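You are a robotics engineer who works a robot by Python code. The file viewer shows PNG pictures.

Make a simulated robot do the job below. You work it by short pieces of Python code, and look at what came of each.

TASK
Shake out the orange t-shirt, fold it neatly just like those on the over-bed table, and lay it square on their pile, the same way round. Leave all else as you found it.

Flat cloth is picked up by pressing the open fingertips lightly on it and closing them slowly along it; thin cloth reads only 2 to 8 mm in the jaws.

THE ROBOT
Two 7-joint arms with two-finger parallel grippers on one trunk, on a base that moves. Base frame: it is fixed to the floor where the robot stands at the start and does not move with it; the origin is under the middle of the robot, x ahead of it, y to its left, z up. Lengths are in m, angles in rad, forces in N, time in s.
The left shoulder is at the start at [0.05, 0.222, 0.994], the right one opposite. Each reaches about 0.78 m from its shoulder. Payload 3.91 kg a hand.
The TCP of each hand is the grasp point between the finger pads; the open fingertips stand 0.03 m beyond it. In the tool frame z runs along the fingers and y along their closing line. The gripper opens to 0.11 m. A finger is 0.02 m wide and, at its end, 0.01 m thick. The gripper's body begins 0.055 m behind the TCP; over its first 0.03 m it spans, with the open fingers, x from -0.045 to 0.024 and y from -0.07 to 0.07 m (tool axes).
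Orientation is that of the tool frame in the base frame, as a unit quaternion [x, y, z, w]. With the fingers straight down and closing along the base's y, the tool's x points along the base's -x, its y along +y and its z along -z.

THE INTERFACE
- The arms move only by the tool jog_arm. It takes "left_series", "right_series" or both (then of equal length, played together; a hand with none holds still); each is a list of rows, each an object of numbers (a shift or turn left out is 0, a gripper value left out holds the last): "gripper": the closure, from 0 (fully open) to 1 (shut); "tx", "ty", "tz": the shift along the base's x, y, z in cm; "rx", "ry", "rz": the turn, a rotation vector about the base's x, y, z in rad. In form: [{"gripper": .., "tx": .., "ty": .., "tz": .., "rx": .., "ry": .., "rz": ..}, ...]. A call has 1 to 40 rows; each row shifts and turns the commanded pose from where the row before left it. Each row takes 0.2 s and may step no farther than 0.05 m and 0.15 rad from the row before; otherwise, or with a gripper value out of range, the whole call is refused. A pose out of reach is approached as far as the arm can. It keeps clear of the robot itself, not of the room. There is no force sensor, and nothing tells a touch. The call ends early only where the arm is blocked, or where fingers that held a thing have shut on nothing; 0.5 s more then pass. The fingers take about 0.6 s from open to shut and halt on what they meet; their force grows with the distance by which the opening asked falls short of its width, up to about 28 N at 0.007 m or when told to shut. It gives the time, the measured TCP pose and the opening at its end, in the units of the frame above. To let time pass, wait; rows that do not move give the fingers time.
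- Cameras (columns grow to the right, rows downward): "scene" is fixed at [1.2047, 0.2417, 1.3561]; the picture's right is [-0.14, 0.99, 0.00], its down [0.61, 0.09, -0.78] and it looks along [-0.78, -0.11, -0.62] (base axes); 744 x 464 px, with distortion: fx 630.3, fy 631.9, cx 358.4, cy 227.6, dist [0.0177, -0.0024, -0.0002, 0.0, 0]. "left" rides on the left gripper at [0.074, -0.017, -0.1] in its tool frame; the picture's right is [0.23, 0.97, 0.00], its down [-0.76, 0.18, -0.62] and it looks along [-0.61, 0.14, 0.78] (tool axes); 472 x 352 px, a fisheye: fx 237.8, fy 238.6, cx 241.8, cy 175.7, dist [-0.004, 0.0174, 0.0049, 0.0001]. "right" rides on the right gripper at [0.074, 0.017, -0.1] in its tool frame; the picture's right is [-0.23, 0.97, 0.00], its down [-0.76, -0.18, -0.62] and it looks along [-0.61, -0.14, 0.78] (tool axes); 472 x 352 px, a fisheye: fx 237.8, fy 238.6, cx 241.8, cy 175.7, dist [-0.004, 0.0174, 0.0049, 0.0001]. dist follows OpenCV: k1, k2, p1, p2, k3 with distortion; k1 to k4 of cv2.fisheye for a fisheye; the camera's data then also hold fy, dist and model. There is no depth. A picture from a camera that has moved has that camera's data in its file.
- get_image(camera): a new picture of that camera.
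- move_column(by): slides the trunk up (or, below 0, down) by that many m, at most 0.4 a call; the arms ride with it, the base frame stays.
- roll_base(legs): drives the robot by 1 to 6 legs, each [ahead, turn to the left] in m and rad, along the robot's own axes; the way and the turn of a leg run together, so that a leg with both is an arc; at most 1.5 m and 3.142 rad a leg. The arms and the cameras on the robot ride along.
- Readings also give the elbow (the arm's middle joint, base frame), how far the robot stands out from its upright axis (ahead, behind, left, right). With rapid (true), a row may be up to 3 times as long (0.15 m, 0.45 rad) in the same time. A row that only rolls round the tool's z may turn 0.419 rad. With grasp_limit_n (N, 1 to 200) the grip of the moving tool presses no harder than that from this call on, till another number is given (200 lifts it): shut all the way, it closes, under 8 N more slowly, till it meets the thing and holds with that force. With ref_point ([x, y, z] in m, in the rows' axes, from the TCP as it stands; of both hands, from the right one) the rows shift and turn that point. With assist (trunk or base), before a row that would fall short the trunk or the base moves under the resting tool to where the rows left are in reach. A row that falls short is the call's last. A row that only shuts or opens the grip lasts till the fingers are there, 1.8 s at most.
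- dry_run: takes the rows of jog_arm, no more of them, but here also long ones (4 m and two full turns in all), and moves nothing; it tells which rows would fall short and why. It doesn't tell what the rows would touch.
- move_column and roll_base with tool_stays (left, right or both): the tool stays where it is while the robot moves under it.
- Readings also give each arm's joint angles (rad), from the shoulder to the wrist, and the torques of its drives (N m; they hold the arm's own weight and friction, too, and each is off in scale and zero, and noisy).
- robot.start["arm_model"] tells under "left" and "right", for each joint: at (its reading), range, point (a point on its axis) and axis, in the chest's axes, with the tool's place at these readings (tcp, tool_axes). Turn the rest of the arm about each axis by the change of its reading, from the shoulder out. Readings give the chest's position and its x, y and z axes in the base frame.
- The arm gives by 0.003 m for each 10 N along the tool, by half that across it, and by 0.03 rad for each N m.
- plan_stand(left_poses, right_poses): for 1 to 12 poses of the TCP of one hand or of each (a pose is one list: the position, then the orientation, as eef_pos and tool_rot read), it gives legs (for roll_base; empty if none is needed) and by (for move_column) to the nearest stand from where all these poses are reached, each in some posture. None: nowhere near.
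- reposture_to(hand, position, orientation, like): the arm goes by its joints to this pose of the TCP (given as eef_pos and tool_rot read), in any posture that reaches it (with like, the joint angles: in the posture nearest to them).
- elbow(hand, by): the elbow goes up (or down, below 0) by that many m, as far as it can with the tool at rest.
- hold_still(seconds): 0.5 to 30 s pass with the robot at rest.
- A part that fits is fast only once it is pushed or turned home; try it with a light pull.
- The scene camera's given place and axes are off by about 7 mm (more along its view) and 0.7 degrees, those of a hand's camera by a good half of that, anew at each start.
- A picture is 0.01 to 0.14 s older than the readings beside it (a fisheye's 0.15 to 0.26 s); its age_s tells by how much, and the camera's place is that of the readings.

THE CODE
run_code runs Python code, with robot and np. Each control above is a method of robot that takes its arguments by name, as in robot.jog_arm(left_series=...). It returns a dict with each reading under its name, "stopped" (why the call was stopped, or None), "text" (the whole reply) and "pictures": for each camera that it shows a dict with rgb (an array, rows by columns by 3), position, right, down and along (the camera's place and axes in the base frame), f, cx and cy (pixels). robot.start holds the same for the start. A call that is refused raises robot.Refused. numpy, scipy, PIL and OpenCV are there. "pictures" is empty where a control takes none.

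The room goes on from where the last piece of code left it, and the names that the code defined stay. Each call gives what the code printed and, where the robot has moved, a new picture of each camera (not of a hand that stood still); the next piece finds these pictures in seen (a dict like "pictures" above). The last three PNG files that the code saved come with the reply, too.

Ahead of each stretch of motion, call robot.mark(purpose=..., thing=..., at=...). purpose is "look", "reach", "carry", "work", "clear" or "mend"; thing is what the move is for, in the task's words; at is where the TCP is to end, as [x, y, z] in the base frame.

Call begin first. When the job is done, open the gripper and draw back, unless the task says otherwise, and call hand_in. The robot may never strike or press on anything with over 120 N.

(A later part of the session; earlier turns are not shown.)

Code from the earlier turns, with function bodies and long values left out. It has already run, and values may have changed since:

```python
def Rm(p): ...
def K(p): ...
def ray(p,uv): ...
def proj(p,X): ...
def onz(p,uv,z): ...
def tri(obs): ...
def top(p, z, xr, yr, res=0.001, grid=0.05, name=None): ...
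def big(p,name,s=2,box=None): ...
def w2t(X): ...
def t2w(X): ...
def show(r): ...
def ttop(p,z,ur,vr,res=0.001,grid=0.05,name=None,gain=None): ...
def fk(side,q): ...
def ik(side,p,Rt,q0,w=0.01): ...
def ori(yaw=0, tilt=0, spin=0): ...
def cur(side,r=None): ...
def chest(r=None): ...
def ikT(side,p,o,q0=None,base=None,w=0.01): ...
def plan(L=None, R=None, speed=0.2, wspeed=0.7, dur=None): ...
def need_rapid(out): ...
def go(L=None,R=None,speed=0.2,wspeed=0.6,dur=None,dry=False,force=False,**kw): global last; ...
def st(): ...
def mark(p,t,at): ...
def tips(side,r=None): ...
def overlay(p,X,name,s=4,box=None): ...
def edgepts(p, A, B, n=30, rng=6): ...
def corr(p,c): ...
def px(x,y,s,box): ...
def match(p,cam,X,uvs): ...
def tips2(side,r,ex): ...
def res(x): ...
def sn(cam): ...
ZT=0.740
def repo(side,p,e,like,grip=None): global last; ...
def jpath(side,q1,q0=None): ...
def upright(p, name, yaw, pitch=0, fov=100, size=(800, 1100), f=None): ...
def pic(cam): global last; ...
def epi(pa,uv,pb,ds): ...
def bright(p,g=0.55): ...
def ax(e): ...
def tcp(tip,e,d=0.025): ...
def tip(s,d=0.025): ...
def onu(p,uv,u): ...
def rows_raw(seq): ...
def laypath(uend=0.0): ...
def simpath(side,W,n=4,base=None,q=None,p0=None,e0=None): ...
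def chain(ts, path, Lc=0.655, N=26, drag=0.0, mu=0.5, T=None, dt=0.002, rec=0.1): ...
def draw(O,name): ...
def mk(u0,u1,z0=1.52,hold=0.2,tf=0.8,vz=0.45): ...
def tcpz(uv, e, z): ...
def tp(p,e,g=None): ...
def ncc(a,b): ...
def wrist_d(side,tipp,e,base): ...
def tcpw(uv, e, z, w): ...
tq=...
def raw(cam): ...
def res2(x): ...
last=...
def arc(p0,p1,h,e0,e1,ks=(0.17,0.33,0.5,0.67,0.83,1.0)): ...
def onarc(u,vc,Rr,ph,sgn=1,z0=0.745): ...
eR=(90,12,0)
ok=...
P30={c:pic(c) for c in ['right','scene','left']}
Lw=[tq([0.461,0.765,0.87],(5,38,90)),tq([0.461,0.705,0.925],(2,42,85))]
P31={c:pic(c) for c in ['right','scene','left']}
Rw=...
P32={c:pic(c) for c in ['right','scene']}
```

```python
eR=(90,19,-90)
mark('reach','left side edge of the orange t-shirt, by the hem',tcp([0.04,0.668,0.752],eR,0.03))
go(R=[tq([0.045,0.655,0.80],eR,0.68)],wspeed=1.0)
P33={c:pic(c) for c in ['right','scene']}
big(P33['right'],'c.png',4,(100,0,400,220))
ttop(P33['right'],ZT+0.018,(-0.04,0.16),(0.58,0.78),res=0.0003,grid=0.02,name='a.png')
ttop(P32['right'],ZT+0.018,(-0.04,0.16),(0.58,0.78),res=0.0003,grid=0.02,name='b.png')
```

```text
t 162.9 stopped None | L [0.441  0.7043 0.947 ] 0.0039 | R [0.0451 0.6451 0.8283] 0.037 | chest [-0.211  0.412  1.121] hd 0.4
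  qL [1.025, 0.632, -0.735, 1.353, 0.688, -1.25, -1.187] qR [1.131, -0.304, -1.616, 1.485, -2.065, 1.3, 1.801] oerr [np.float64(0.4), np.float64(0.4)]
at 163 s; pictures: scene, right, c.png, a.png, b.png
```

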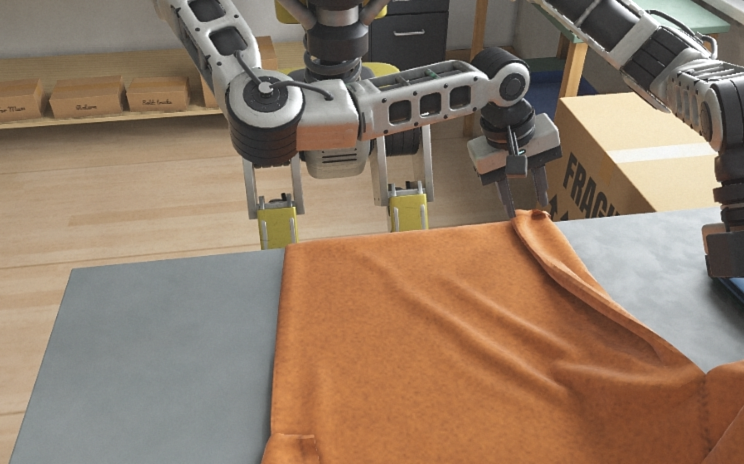

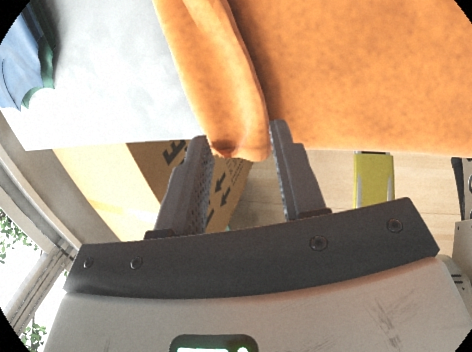

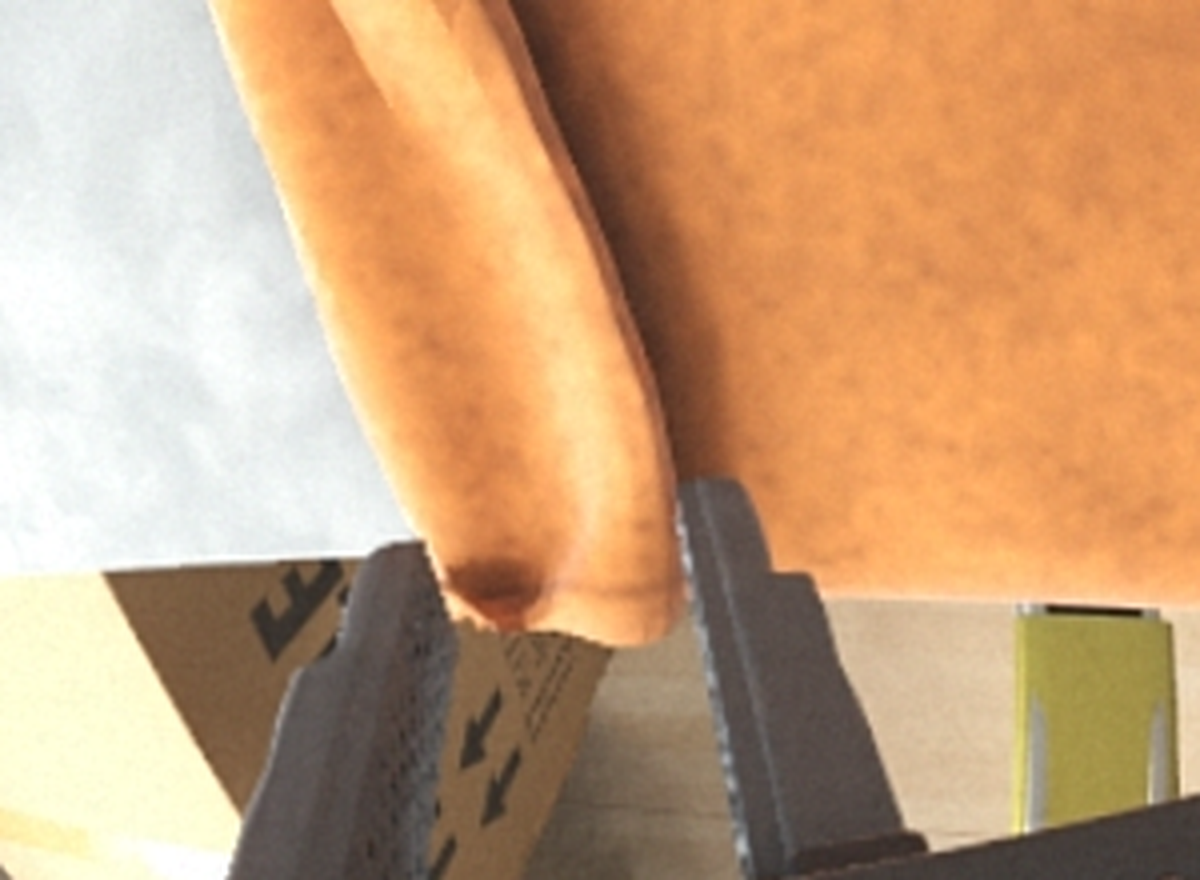

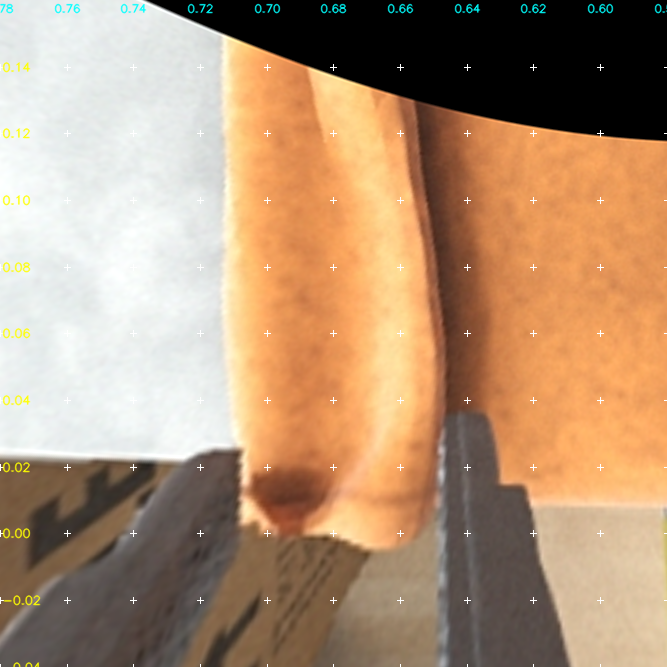

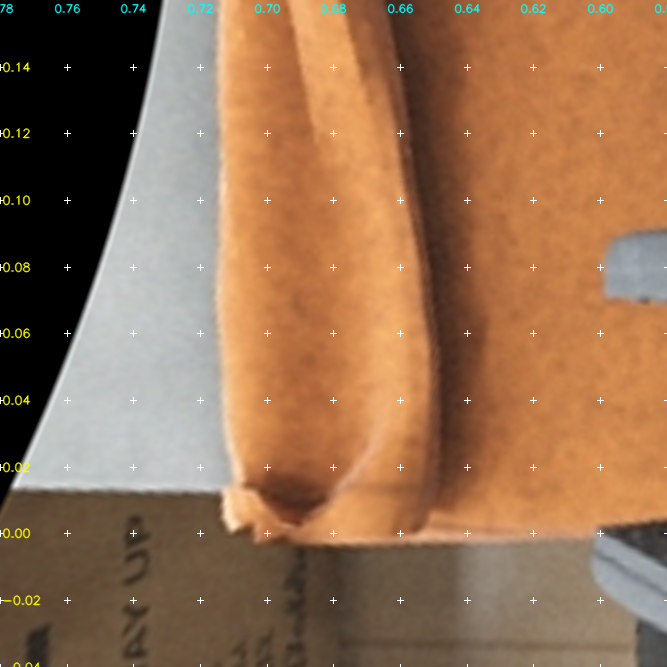

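```python
ok=go(R=[tq([0.04,0.662,0.772],eR,0.66),tq([0.04,0.662,0.7545],eR,0.66),tq([0.04,0.662,0.7495],eR,1.0),(None,None,1.0)],dur=[0.4,0.5,0.8,0.3])
big(pic('right'),'c.png',4,(100,0,400,220))
```

```text
t 174.6 stopped None | L [0.441  0.7042 0.9471] 0.0039 | R [0.04   0.6523 0.7779] 0.0031 | chest [-0.211  0.412  1.121] hd 0.4
  qL [1.025, 0.632, -0.735, 1.353, 0.688, -1.25, -1.187] qR [1.045, -0.328, -1.707, 1.381, -2.129, 1.201, 1.772] oerr [np.float64(0.4), np.float64(0.2)]
at 175 s; pictures: scene, right, c.png
```

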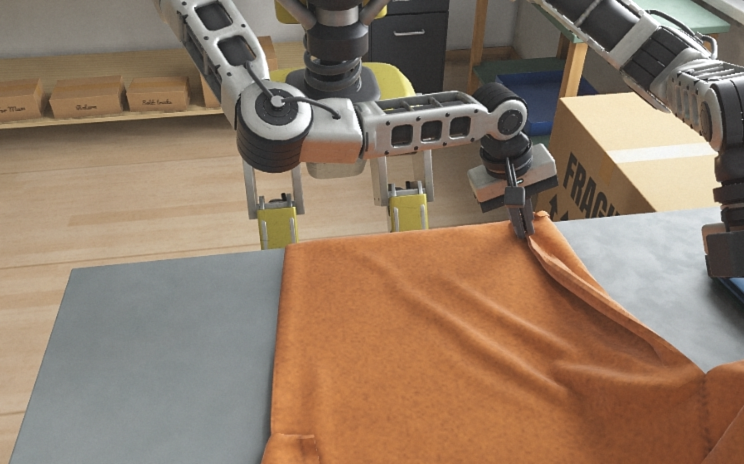

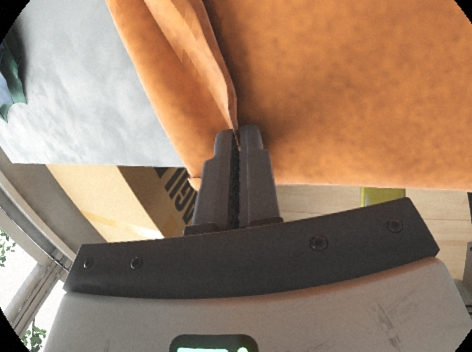

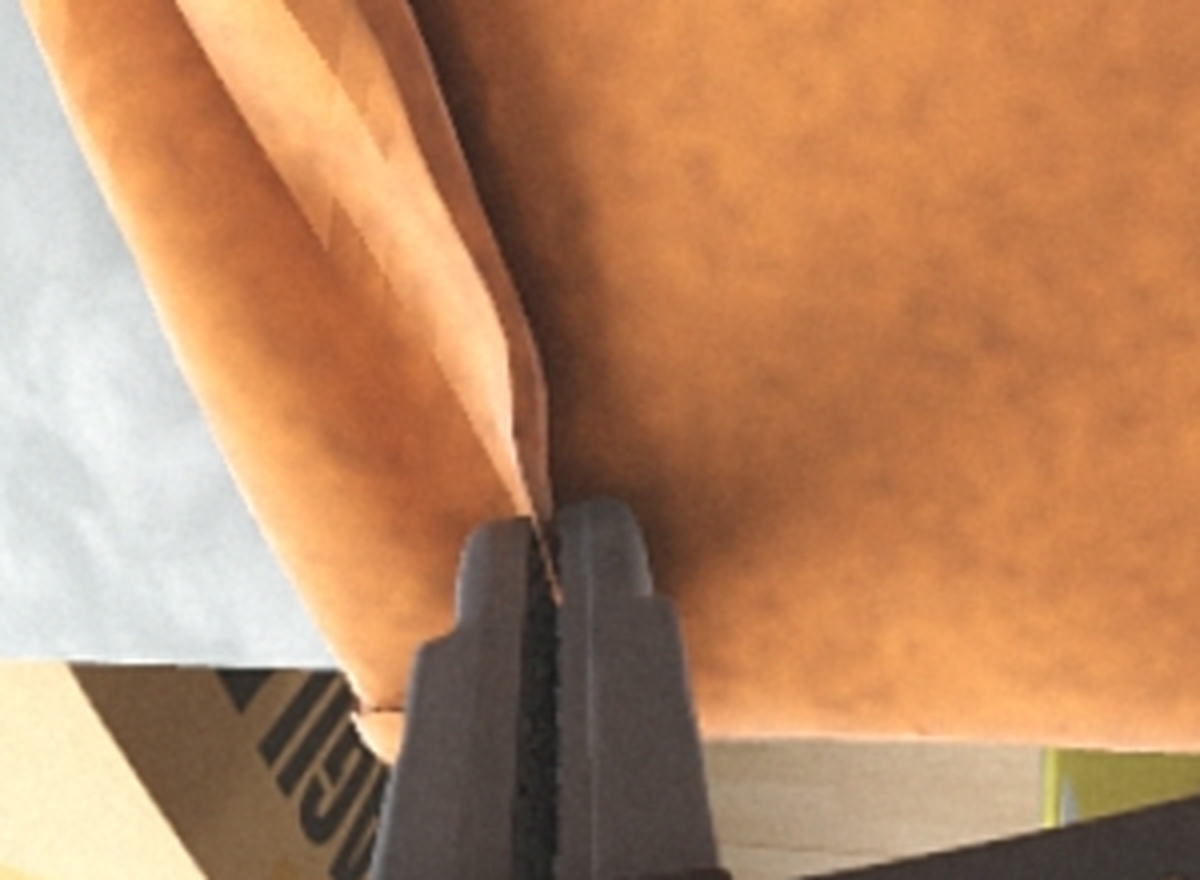

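```python
Lw=[tq([0.474,0.64,0.943],(0,43,70)),tq([0.469,0.565,0.90],(0,44,50)),tq([0.464,0.505,0.832],(0,45,28)),tq([0.461,0.458,0.773],(0,46,10))]
Rw=[tq([0.043,0.664,0.82],(90,26,-90)),tq([0.041,0.636,0.818],(90,34,-90)),tq([0.039,0.608,0.792],(90,41,-90)),tq([0.037,0.586,0.764],(90,45,-90))]
mark('work','orange t-shirt: fold its left side onto the back',Lw[-1][0])
go(L=Lw,R=Rw,dur=[0.9,0.8,0.8,0.8])
P34={c:pic(c) for c in ['left','scene','right']}
ttop(P34['right'],ZT+0.01,(-0.05,0.2),(0.45,0.75),res=0.0005,grid=0.02,name='a.png')
ttop(P34['scene'],ZT+0.005,(-0.1,0.45),(0.2,0.85),res=0.0007,name='b.png')
ttop(P34['left'],ZT+0.01,(0.3,0.68),(0.2,0.75),res=0.0006,name='c.png')
```

```text
t 178.4 stopped None | L [0.4391 0.4583 0.7942] 0.0039 | R [0.0371 0.5645 0.7848] 0.0028 | chest [-0.211  0.412  1.12 ] hd 0.4
  qL [1.054, 0.14, -1.332, 1.004, 0.34, -0.953, -1.847] qR [0.892, 0.225, -1.679, 1.915, -2.44, 0.796, 1.796] oerr [np.float64(0.2), np.float64(0.1)]
at 179 s; pictures: scene, right, left, a.png, b.png, c.png
```

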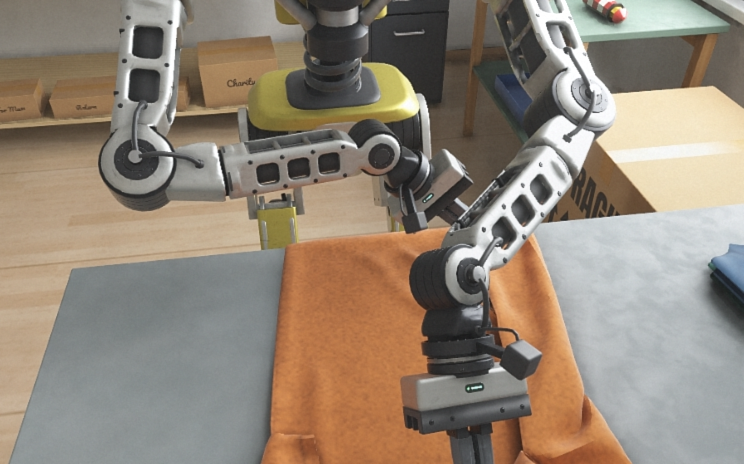

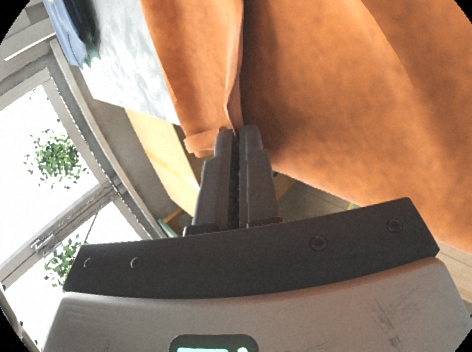

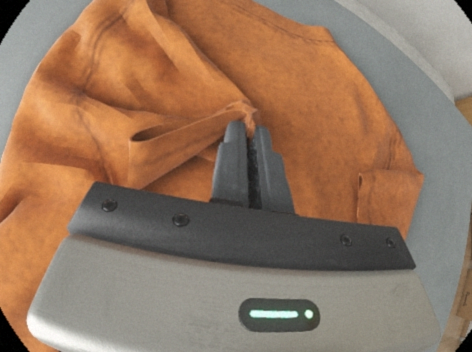

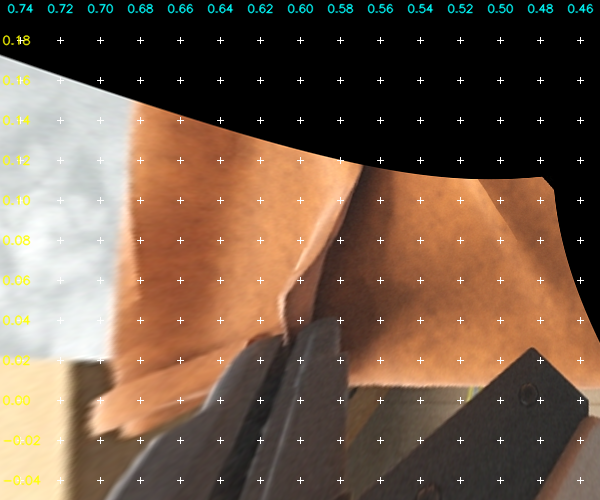

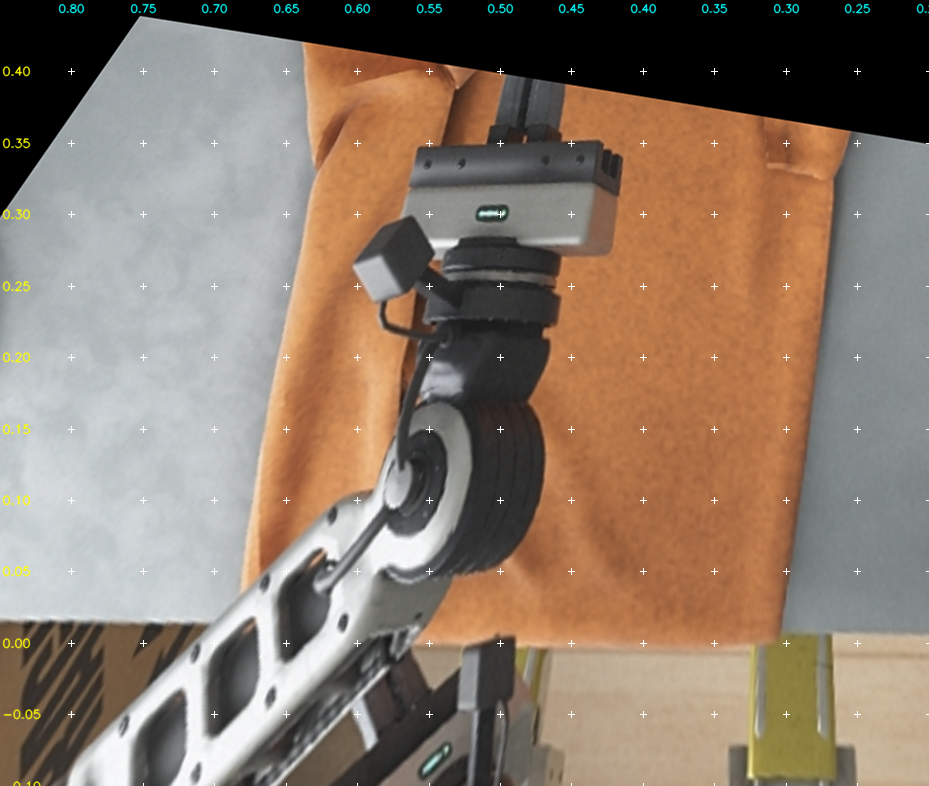

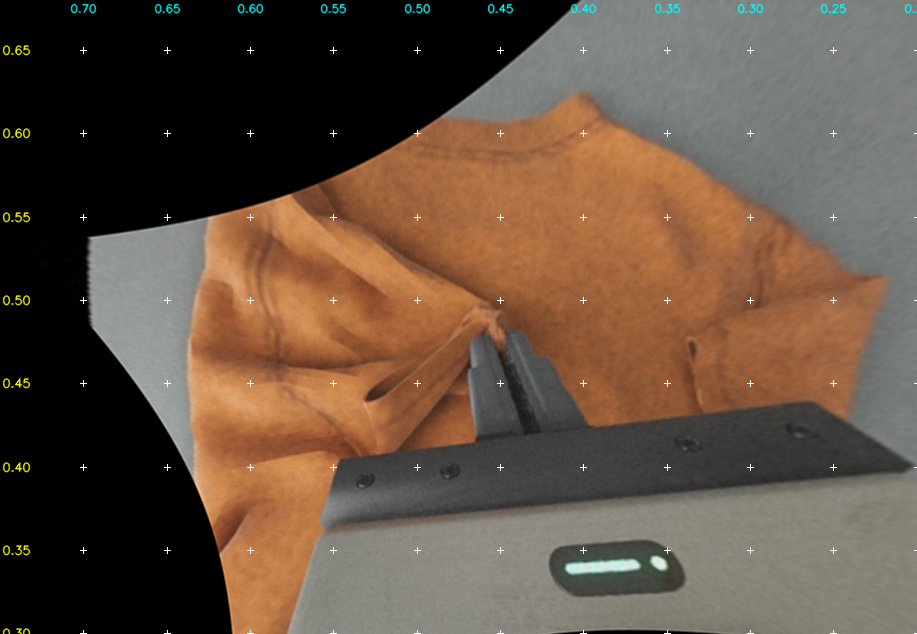

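```python
go(L=[tq([0.43,0.437,0.765],(0,46,0))],R=[tq([0.033,0.579,0.763],(90,45,-90))],dur=[1.0])
P35={c:pic(c) for c in ['left','scene','right']}
ttop(P35['scene'],ZT+0.005,(-0.1,0.45),(0.2,0.85),res=0.0007,name='b.png')
ttop(P35['left'],ZT+0.01,(0.3,0.68),(0.2,0.75),res=0.0006,name='c.png')
```

```text
t 180.2 stopped None | L [0.4085 0.4372 0.7855] 0.0039 | R [0.033  0.5578 0.7843] 0.0028 | chest [-0.211  0.412  1.12 ] hd 0.4
  qL [1.04, 0.15, -1.405, 1.121, 0.307, -1.03, -1.906] qR [0.881, 0.248, -1.679, 1.941, -2.456, 0.801, 1.801] oerr [np.float64(0.3), np.float64(0.1)]
at 180 s; pictures: scene, right, left, b.png, c.png
```

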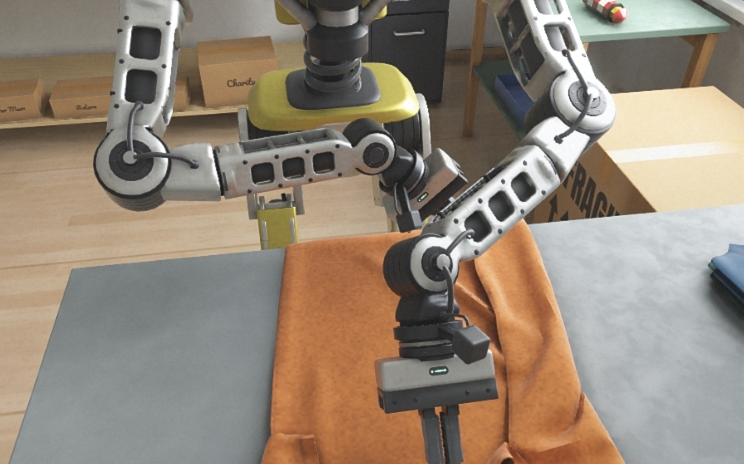

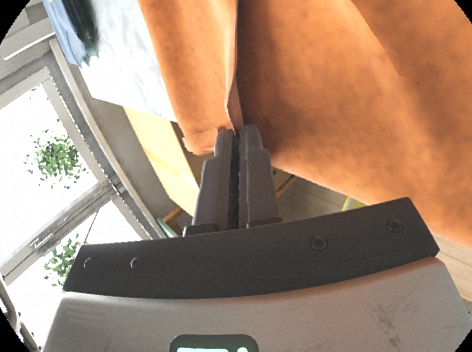

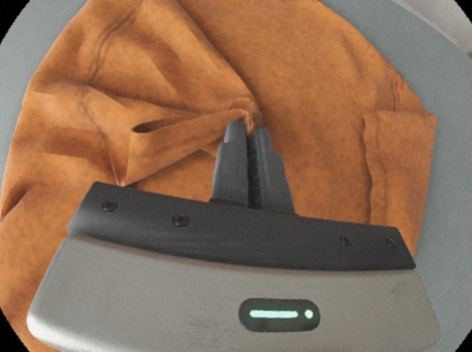

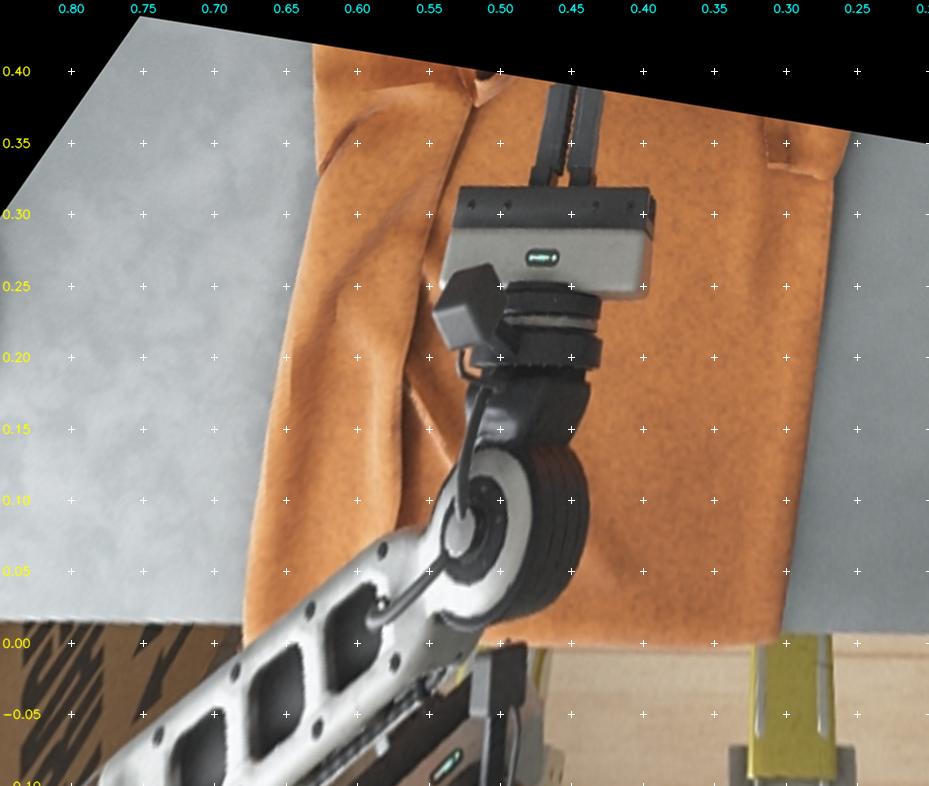

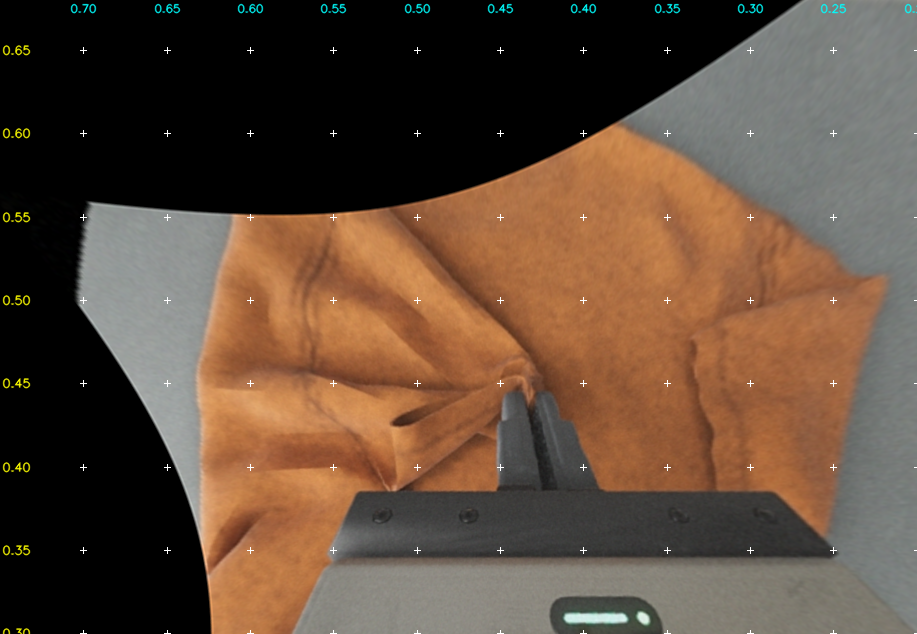

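```python
Lw=[(None,None,0.75),tq([0.415,0.43,0.80],(0,46,0),0.72),tq([0.36,0.56,0.97],(-8,42,0),0.66)]
Rw=[(None,None,0.78),tq([0.033,0.555,0.795],(90,45,-90),0.72),tq([0.16,0.33,0.92],(50,30,-50),0.66)]
mark('clear','orange t-shirt',Lw[-1][0])
go(L=Lw,R=Rw,dur=[0.6,0.5,1.5])
P36={c:pic(c) for c in ['left','scene','right']}
ttop(P36['scene'],ZT+0.005,(-0.1,0.45),(0.2,0.85),res=0.0007,name='b.png')
ttop(P36['left'],ZT+0.008,(0.2,0.68),(0.15,0.8),res=0.0006,name='c.png')
ttop(P36['right'],ZT+0.008,(-0.05,0.45),(0.15,0.8),res=0.0007,name='a.png')
```

```text
t 183.5 stopped None | L [0.34   0.5632 0.9931] 0.0358 | R [0.1504 0.3185 0.9468] 0.0378 | chest [-0.211  0.412  1.116] hd 0.4
  qL [1.306, 0.723, -1.176, 1.871, 0.853, -1.388, -2.218] qR [1.484, 0.941, -1.501, 2.377, -1.902, 1.164, 1.499] oerr [np.float64(0.1), np.float64(0.5)]
at 183 s; pictures: scene, right, left, b.png, c.png, a.png
```

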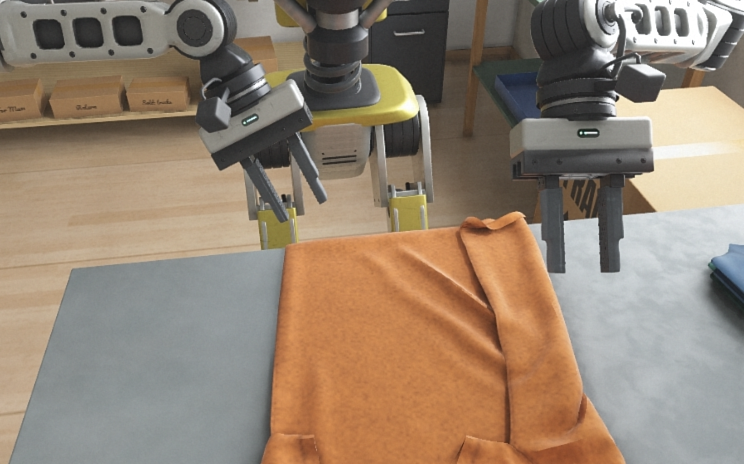

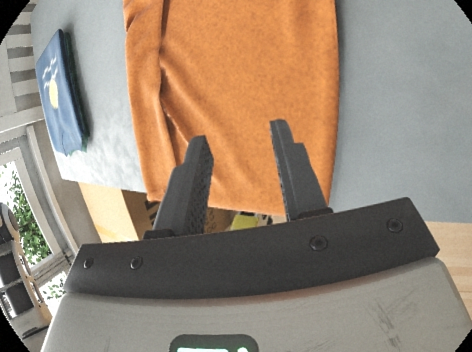

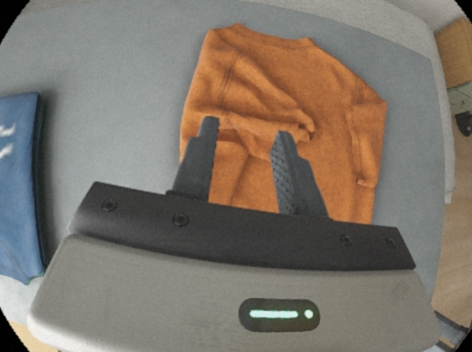

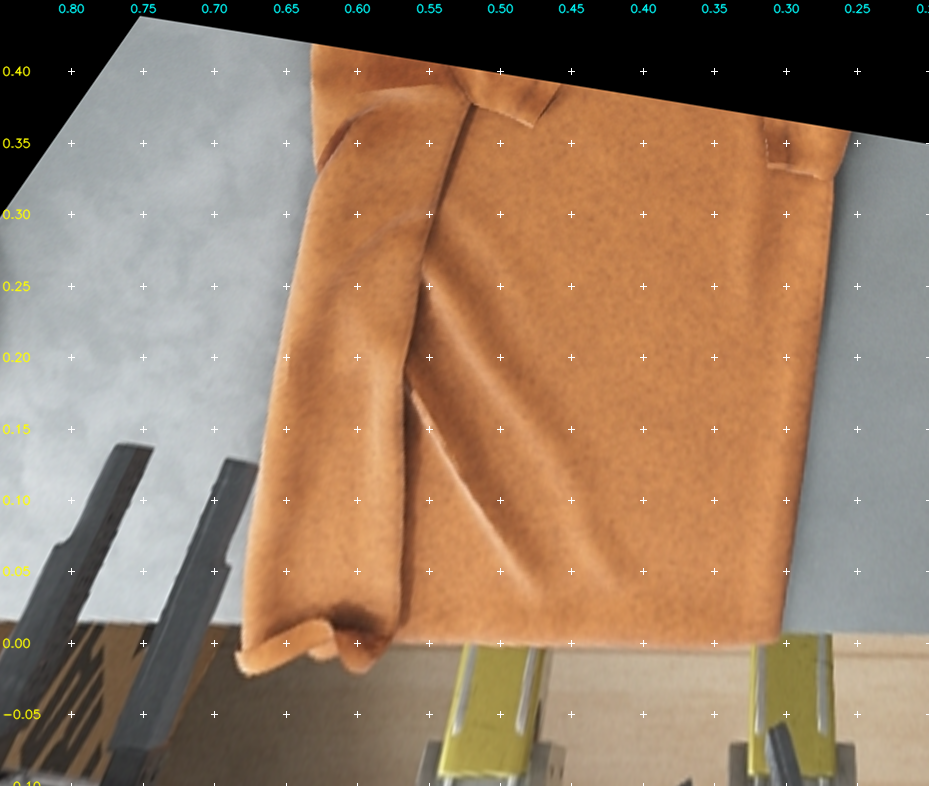

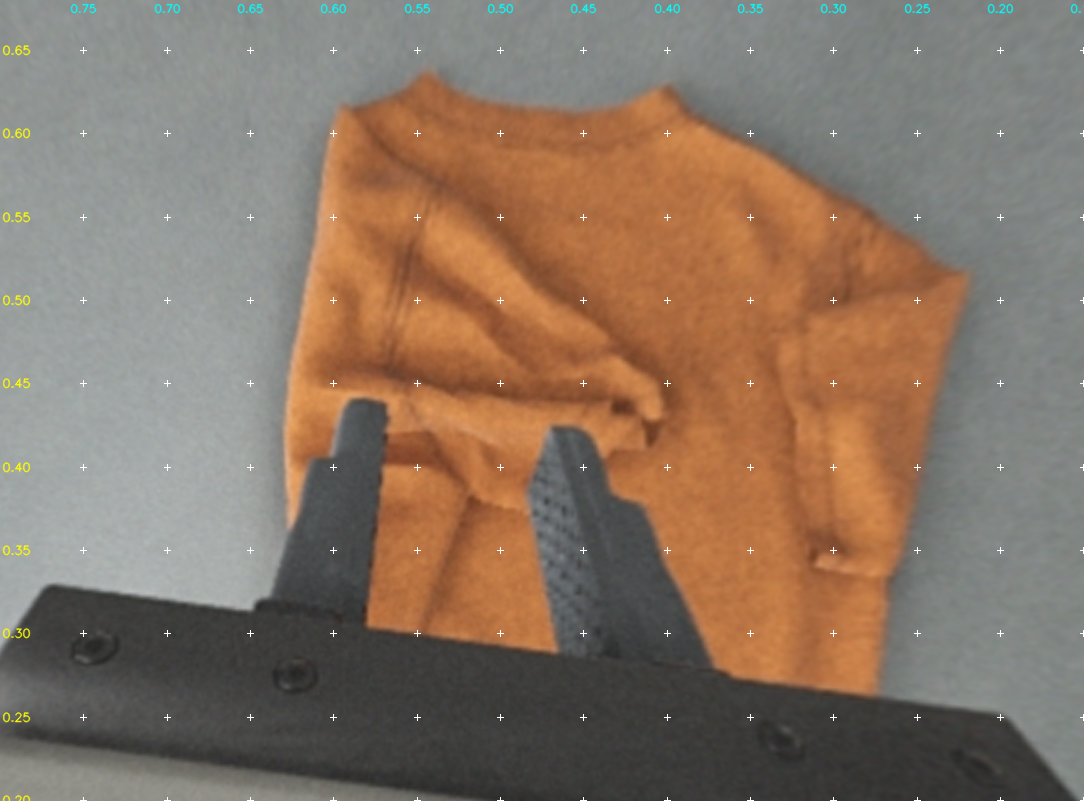

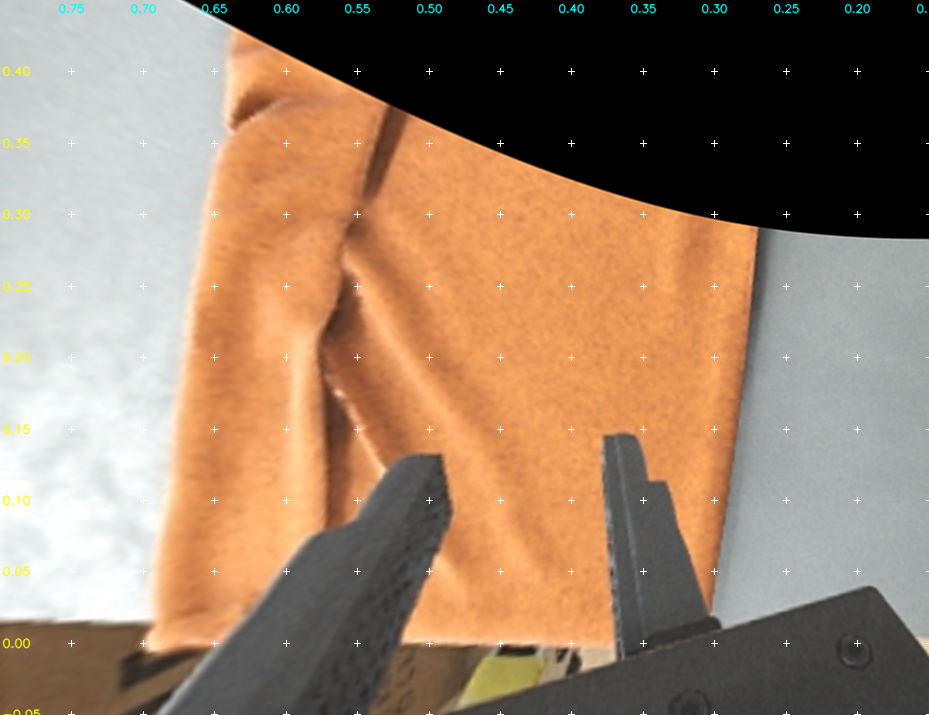

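```python
eL=(-14,47,0); eR=(90,4,-90)
mark('reach','right sleeve and right side edge of the orange t-shirt',tcpz((0.455,0.325),eL,0.747))
go(L=[(tcpz((0.44,0.335),eL,0.795),eL,0.66)],R=[(tcpz((0.045,0.31),eR,0.80),eR,0.66)],dur=[1.8])
P37={c:pic(c) for c in ['left','scene','right']}
ttop(P37['left'],ZT+0.012,(0.34,0.56),(0.2,0.45),res=0.0003,grid=0.02,name='a.png')
ttop(P37['right'],ZT+0.005,(-0.04,0.14),(0.22,0.42),res=0.0003,grid=0.02,name='b.png')
big(P37['left'],'c.png',4,(130,40,400,230))
```

```text
t 185.7 stopped None | L [0.4188 0.3399 0.8219] 0.0358 | R [0.0446 0.3076 0.8291] 0.0378 | chest [-0.211  0.412  1.116] hd 0.4
  qL [1.136, -0.061, -1.407, 0.92, 0.445, -0.901, -2.142] qR [1.295, 0.724, -1.738, 2.402, -1.983, 1.428, 1.714] oerr [np.float64(0.3), np.float64(0.2)]
at 186 s; pictures: scene, right, left, a.png, b.png, c.png
```

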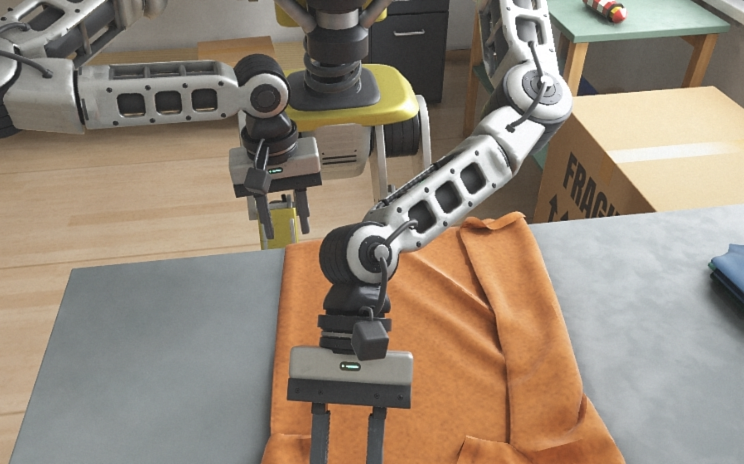

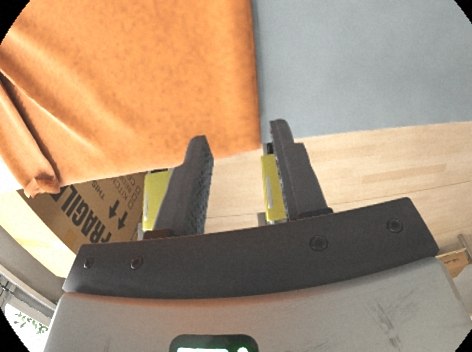

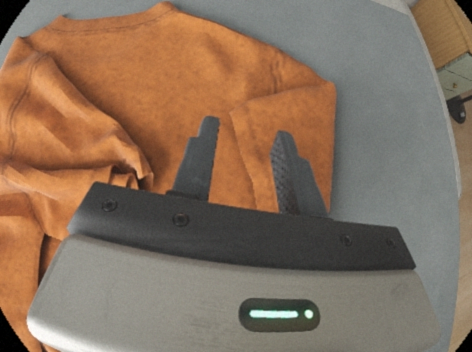

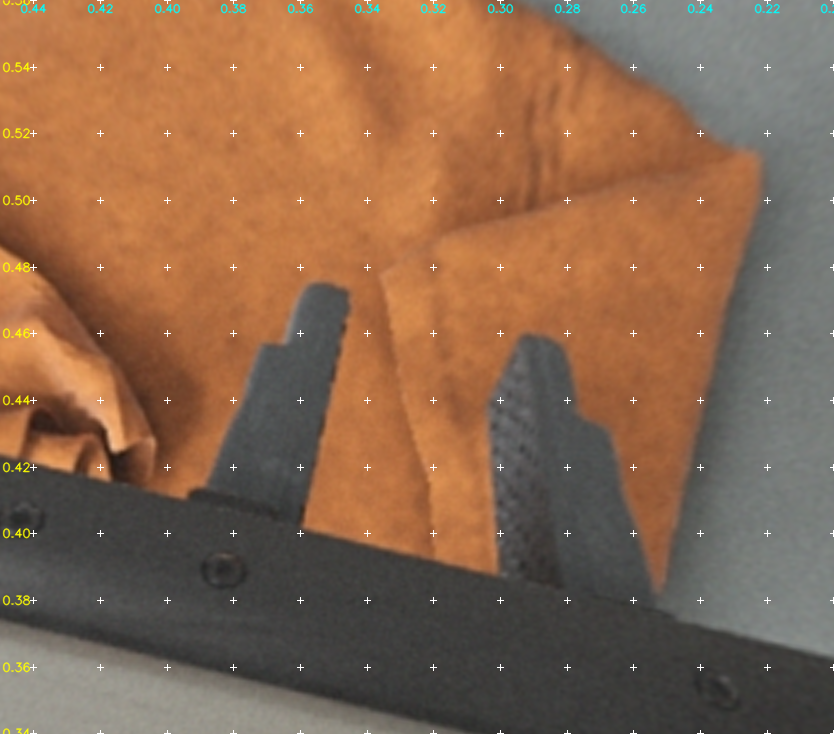

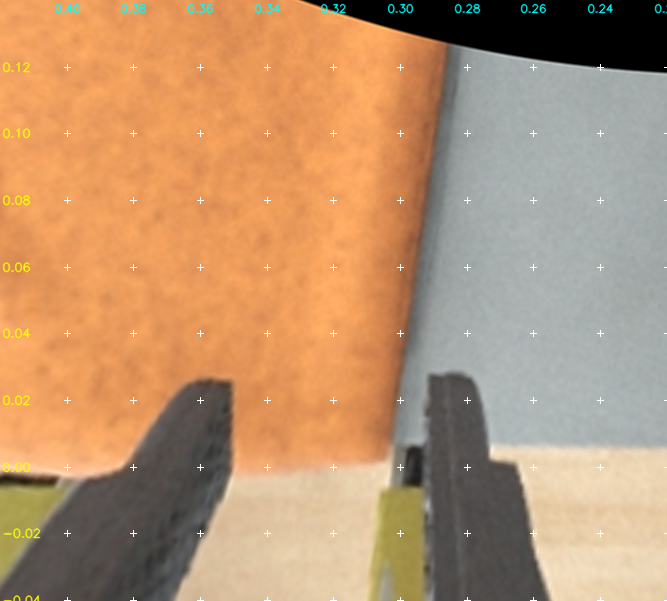

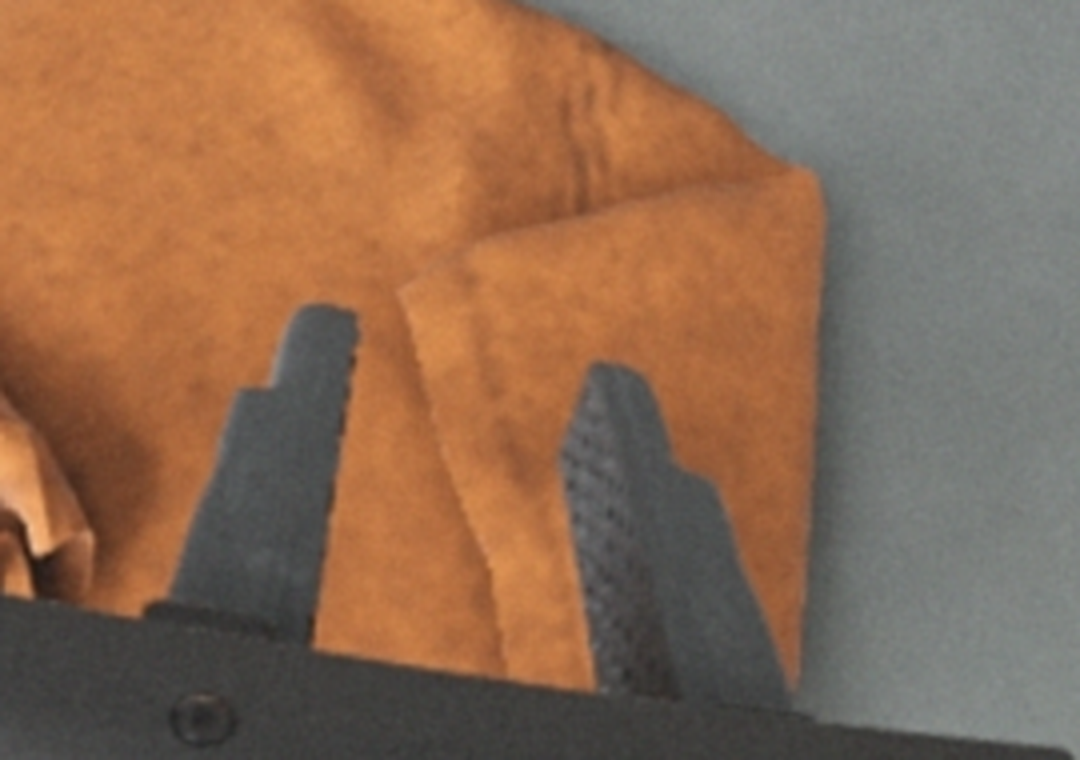

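```python
mark('reach','right sleeve and right side edge of the orange t-shirt',tcpz((0.468,0.314),eL,0.7455))
ok=go(L=[(tcpz((0.462,0.317),eL,0.765),eL,0.73),(tcpz((0.468,0.314),eL,0.7455),eL,0.73)],R=[(tcpz((0.032,0.312),eR,0.765),eR,0.68),(tcpz((0.03,0.312),eR,0.7415),eR,0.68)],dur=[0.6,0.7])
print('cmd',tcpz((0.468,0.314),eL,0.7455),tcpz((0.03,0.312),eR,0.7415))
if ok:
    go(L=[(None,None,1.0),(None,None,1.0)],R=[(None,None,1.0),(None,None,1.0)],dur=[1.0,0.3])
    big(pic('left'),'a.png',4,(130,40,400,230)); big(pic('right'),'b.png',4,(100,20,370,210))
```

```text
rows 7 max step 1.5 0.0 left hand would fall short: row 6 (row 6: joint 2 at its end (1 is at the shoulder); short by 0.006 m and 0.0 rad; the last pose is in reach with the trunk moved by -0.05 m; with assist the robot looks for a place from which the rows are in reach)
cmd [0.44671112 0.31930791 0.77327349] [0.03       0.30990731 0.77142692]
at 186 s; pictures: scene
```

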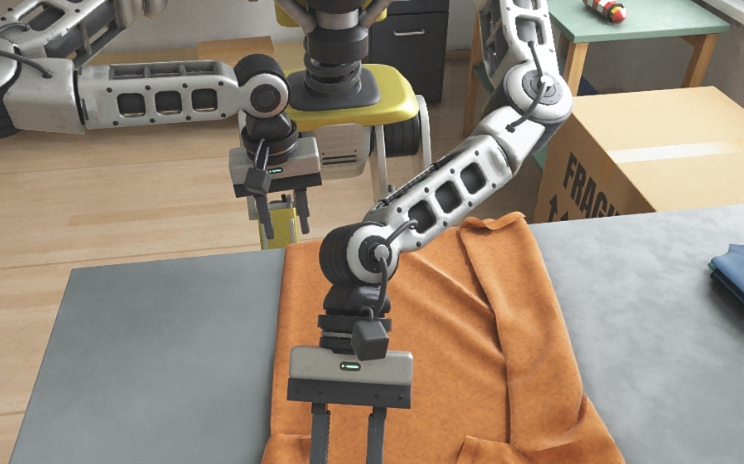

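```python
eL=(-16,48,0)
last=robot.move_column(by=-0.03); st()
ok=go(L=[(tcpz((0.464,0.317),eL,0.758),eL,0.73),(tcpz((0.468,0.314),eL,0.7455),eL,0.73)],R=[(tcpz((0.032,0.312),eR,0.757),eR,0.68),(tcpz((0.03,0.312),eR,0.7415),eR,0.68)],dur=[0.6,0.6])
print('cmd',tcpz((0.468,0.314),eL,0.7455),tcpz((0.03,0.312),eR,0.7415))
if ok:
    go(L=[(None,None,1.0),(None,None,1.0)],R=[(None,None,1.0),(None,None,1.0)],dur=[1.0,0.3])
    big(pic('left'),'a.png',4,(130,40,400,230)); big(pic('right'),'b.png',4,(100,20,370,210))
```

```text
t 186.7 stopped None | L [0.4187 0.3402 0.7926] 0.0358 | R [0.0453 0.3077 0.7999] 0.0378 | chest [-0.211  0.412  1.09 ] hd 0.4
  qL [1.133, -0.058, -1.417, 0.92, 0.433, -0.888, -2.124] qR [1.297, 0.723, -1.751, 2.395, -1.99, 1.415, 1.712] oerr [np.float64(0.3), np.float64(0.3)]
t 188.8 stopped None | L [0.4461 0.3202 0.7732] 0.03 | R [0.0296 0.3102 0.7721] 0.0347 | chest [-0.211  0.412  1.09 ] hd 0.4
  qL [1.145, -0.271, -1.4, 0.473, 0.527, -0.646, -2.304] qR [1.218, 0.702, -1.806, 2.384, -2.105, 1.395, 1.747] oerr [np.float64(0.1), np.float64(0.3)]
cmd [0.4465693  0.32014515 0.77300537] [0.03       0.30990731 0.77142692]
t 190.3 stopped None | L [0.4468 0.3202 0.7731] 0.0031 | R [0.0294 0.3105 0.7721] 0.0039 | chest [-0.211  0.412  1.09 ] hd 0.4
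  qL [1.145, -0.274, -1.398, 0.464, 0.527, -0.641, -2.306] qR [1.215, 0.707, -1.808, 2.391, -2.117, 1.391, 1.752] oerr [np.float64(0.2), np.float64(0.3)]
at 191 s; pictures: scene, right, left, a.png, b.png
```

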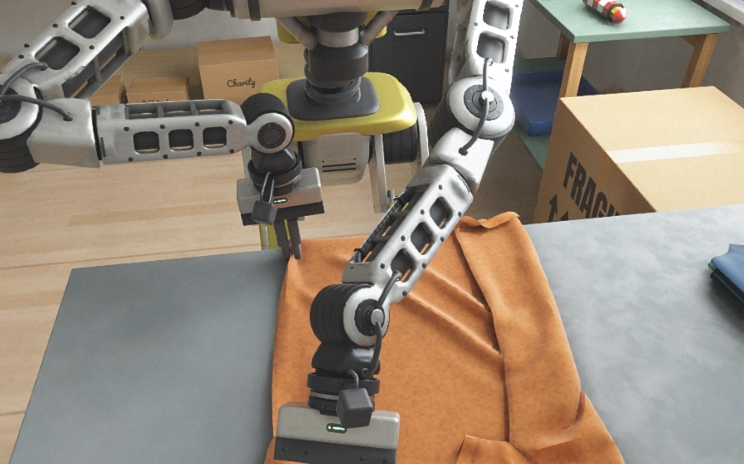

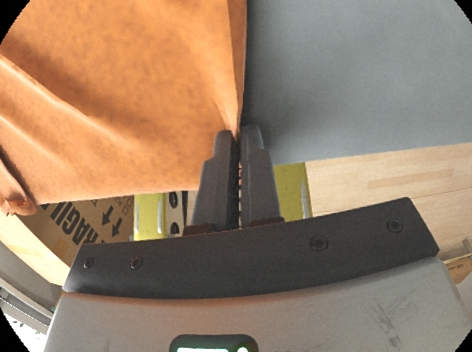

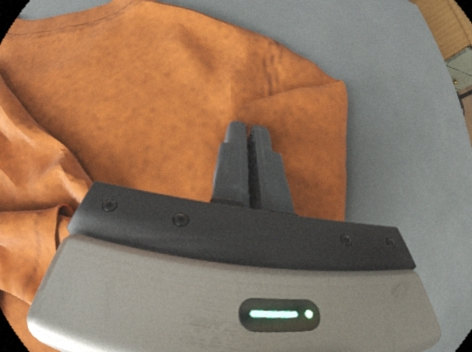

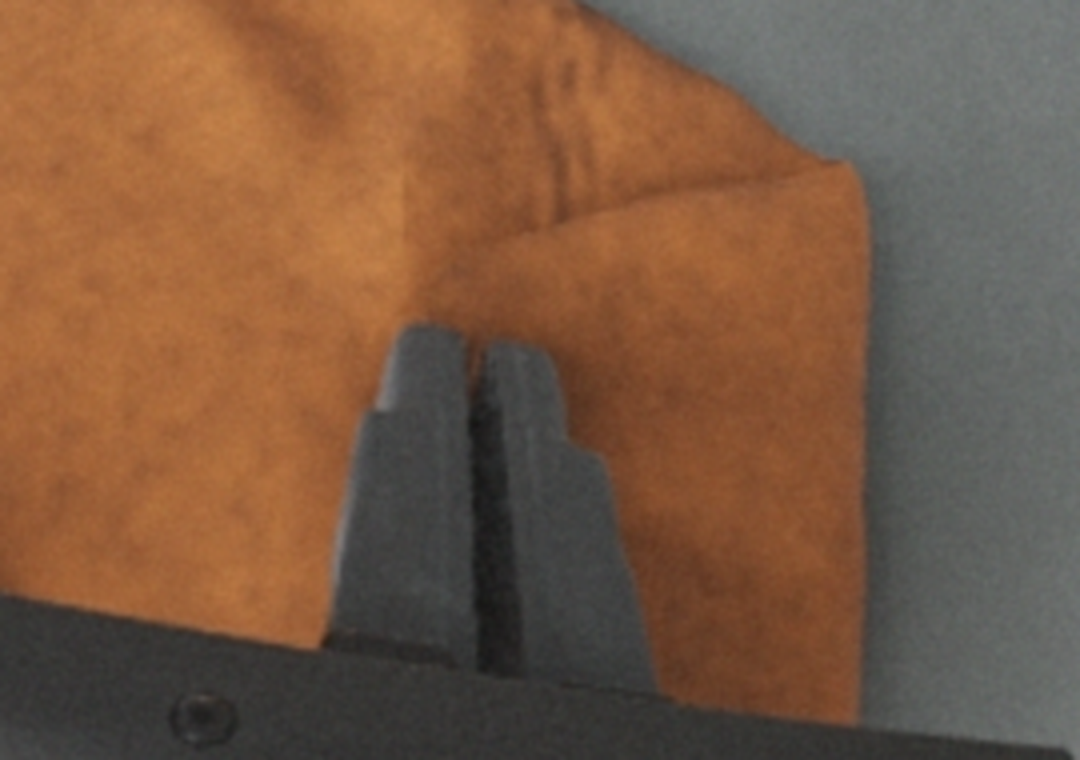

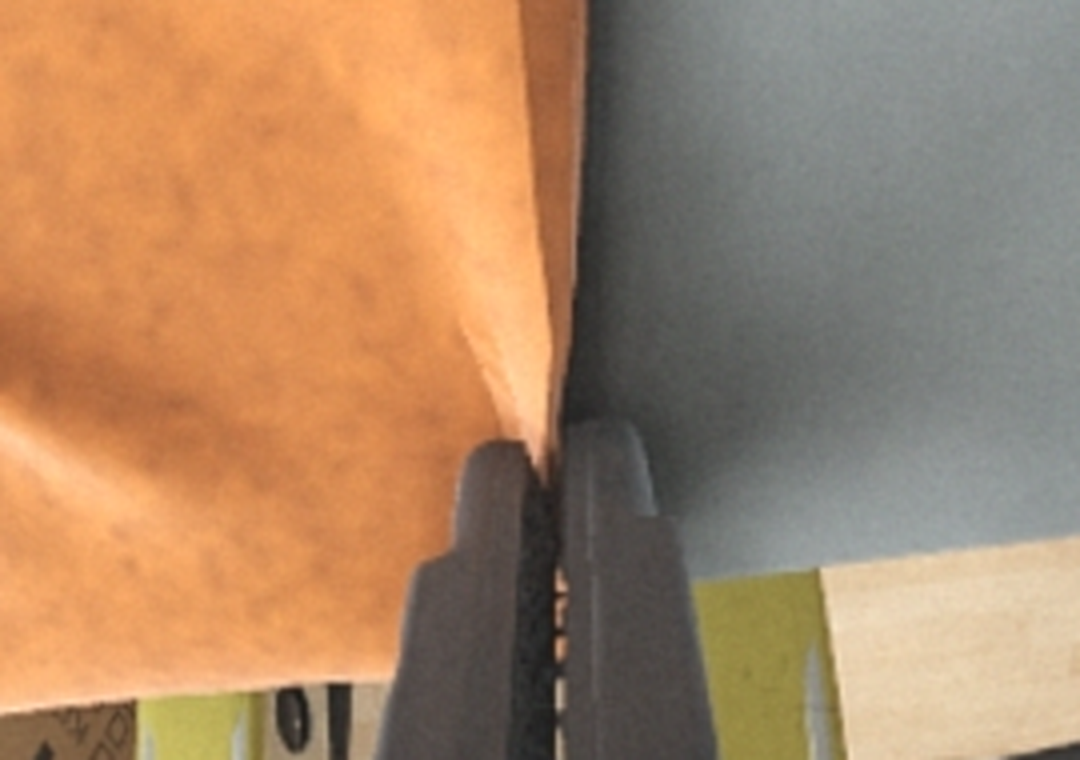

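```python
Lw=[tq([0.458,0.295,0.795],(-20,51,0)),tq([0.446,0.295,0.862],(-20,52,0)),tq([0.442,0.345,0.912],(-17,50,0))]
Rw=[tq([0.032,0.32,0.772],(90,4,-90)),tq([0.036,0.348,0.806],(90,2,-90)),tq([0.041,0.388,0.822],(90,0,-90))]
mark('work','orange t-shirt: fold its right side onto the back',tcp([0.462,0.52,0.775],(0,45,0),0.03))
go(L=Lw,R=Rw,dur=[0.7,0.7,0.7])
P38={c:pic(c) for c in ['left','scene','right']}
big(P38['left'],'a.png',2.5)
```

```text
t 193.4 stopped None | L [0.42   0.3519 0.9305] 0.0031 | R [0.0415 0.3871 0.8509] 0.0039 | chest [-0.211  0.412  1.09 ] hd 0.3
  qL [1.321, 0.072, -1.307, 1.206, 0.6, -1.101, -2.25] qR [1.386, 0.342, -1.614, 2.258, -1.772, 1.6, 1.923] oerr [np.float64(0.4), np.float64(0.2)]
at 194 s; pictures: scene, right, left, a.png
```

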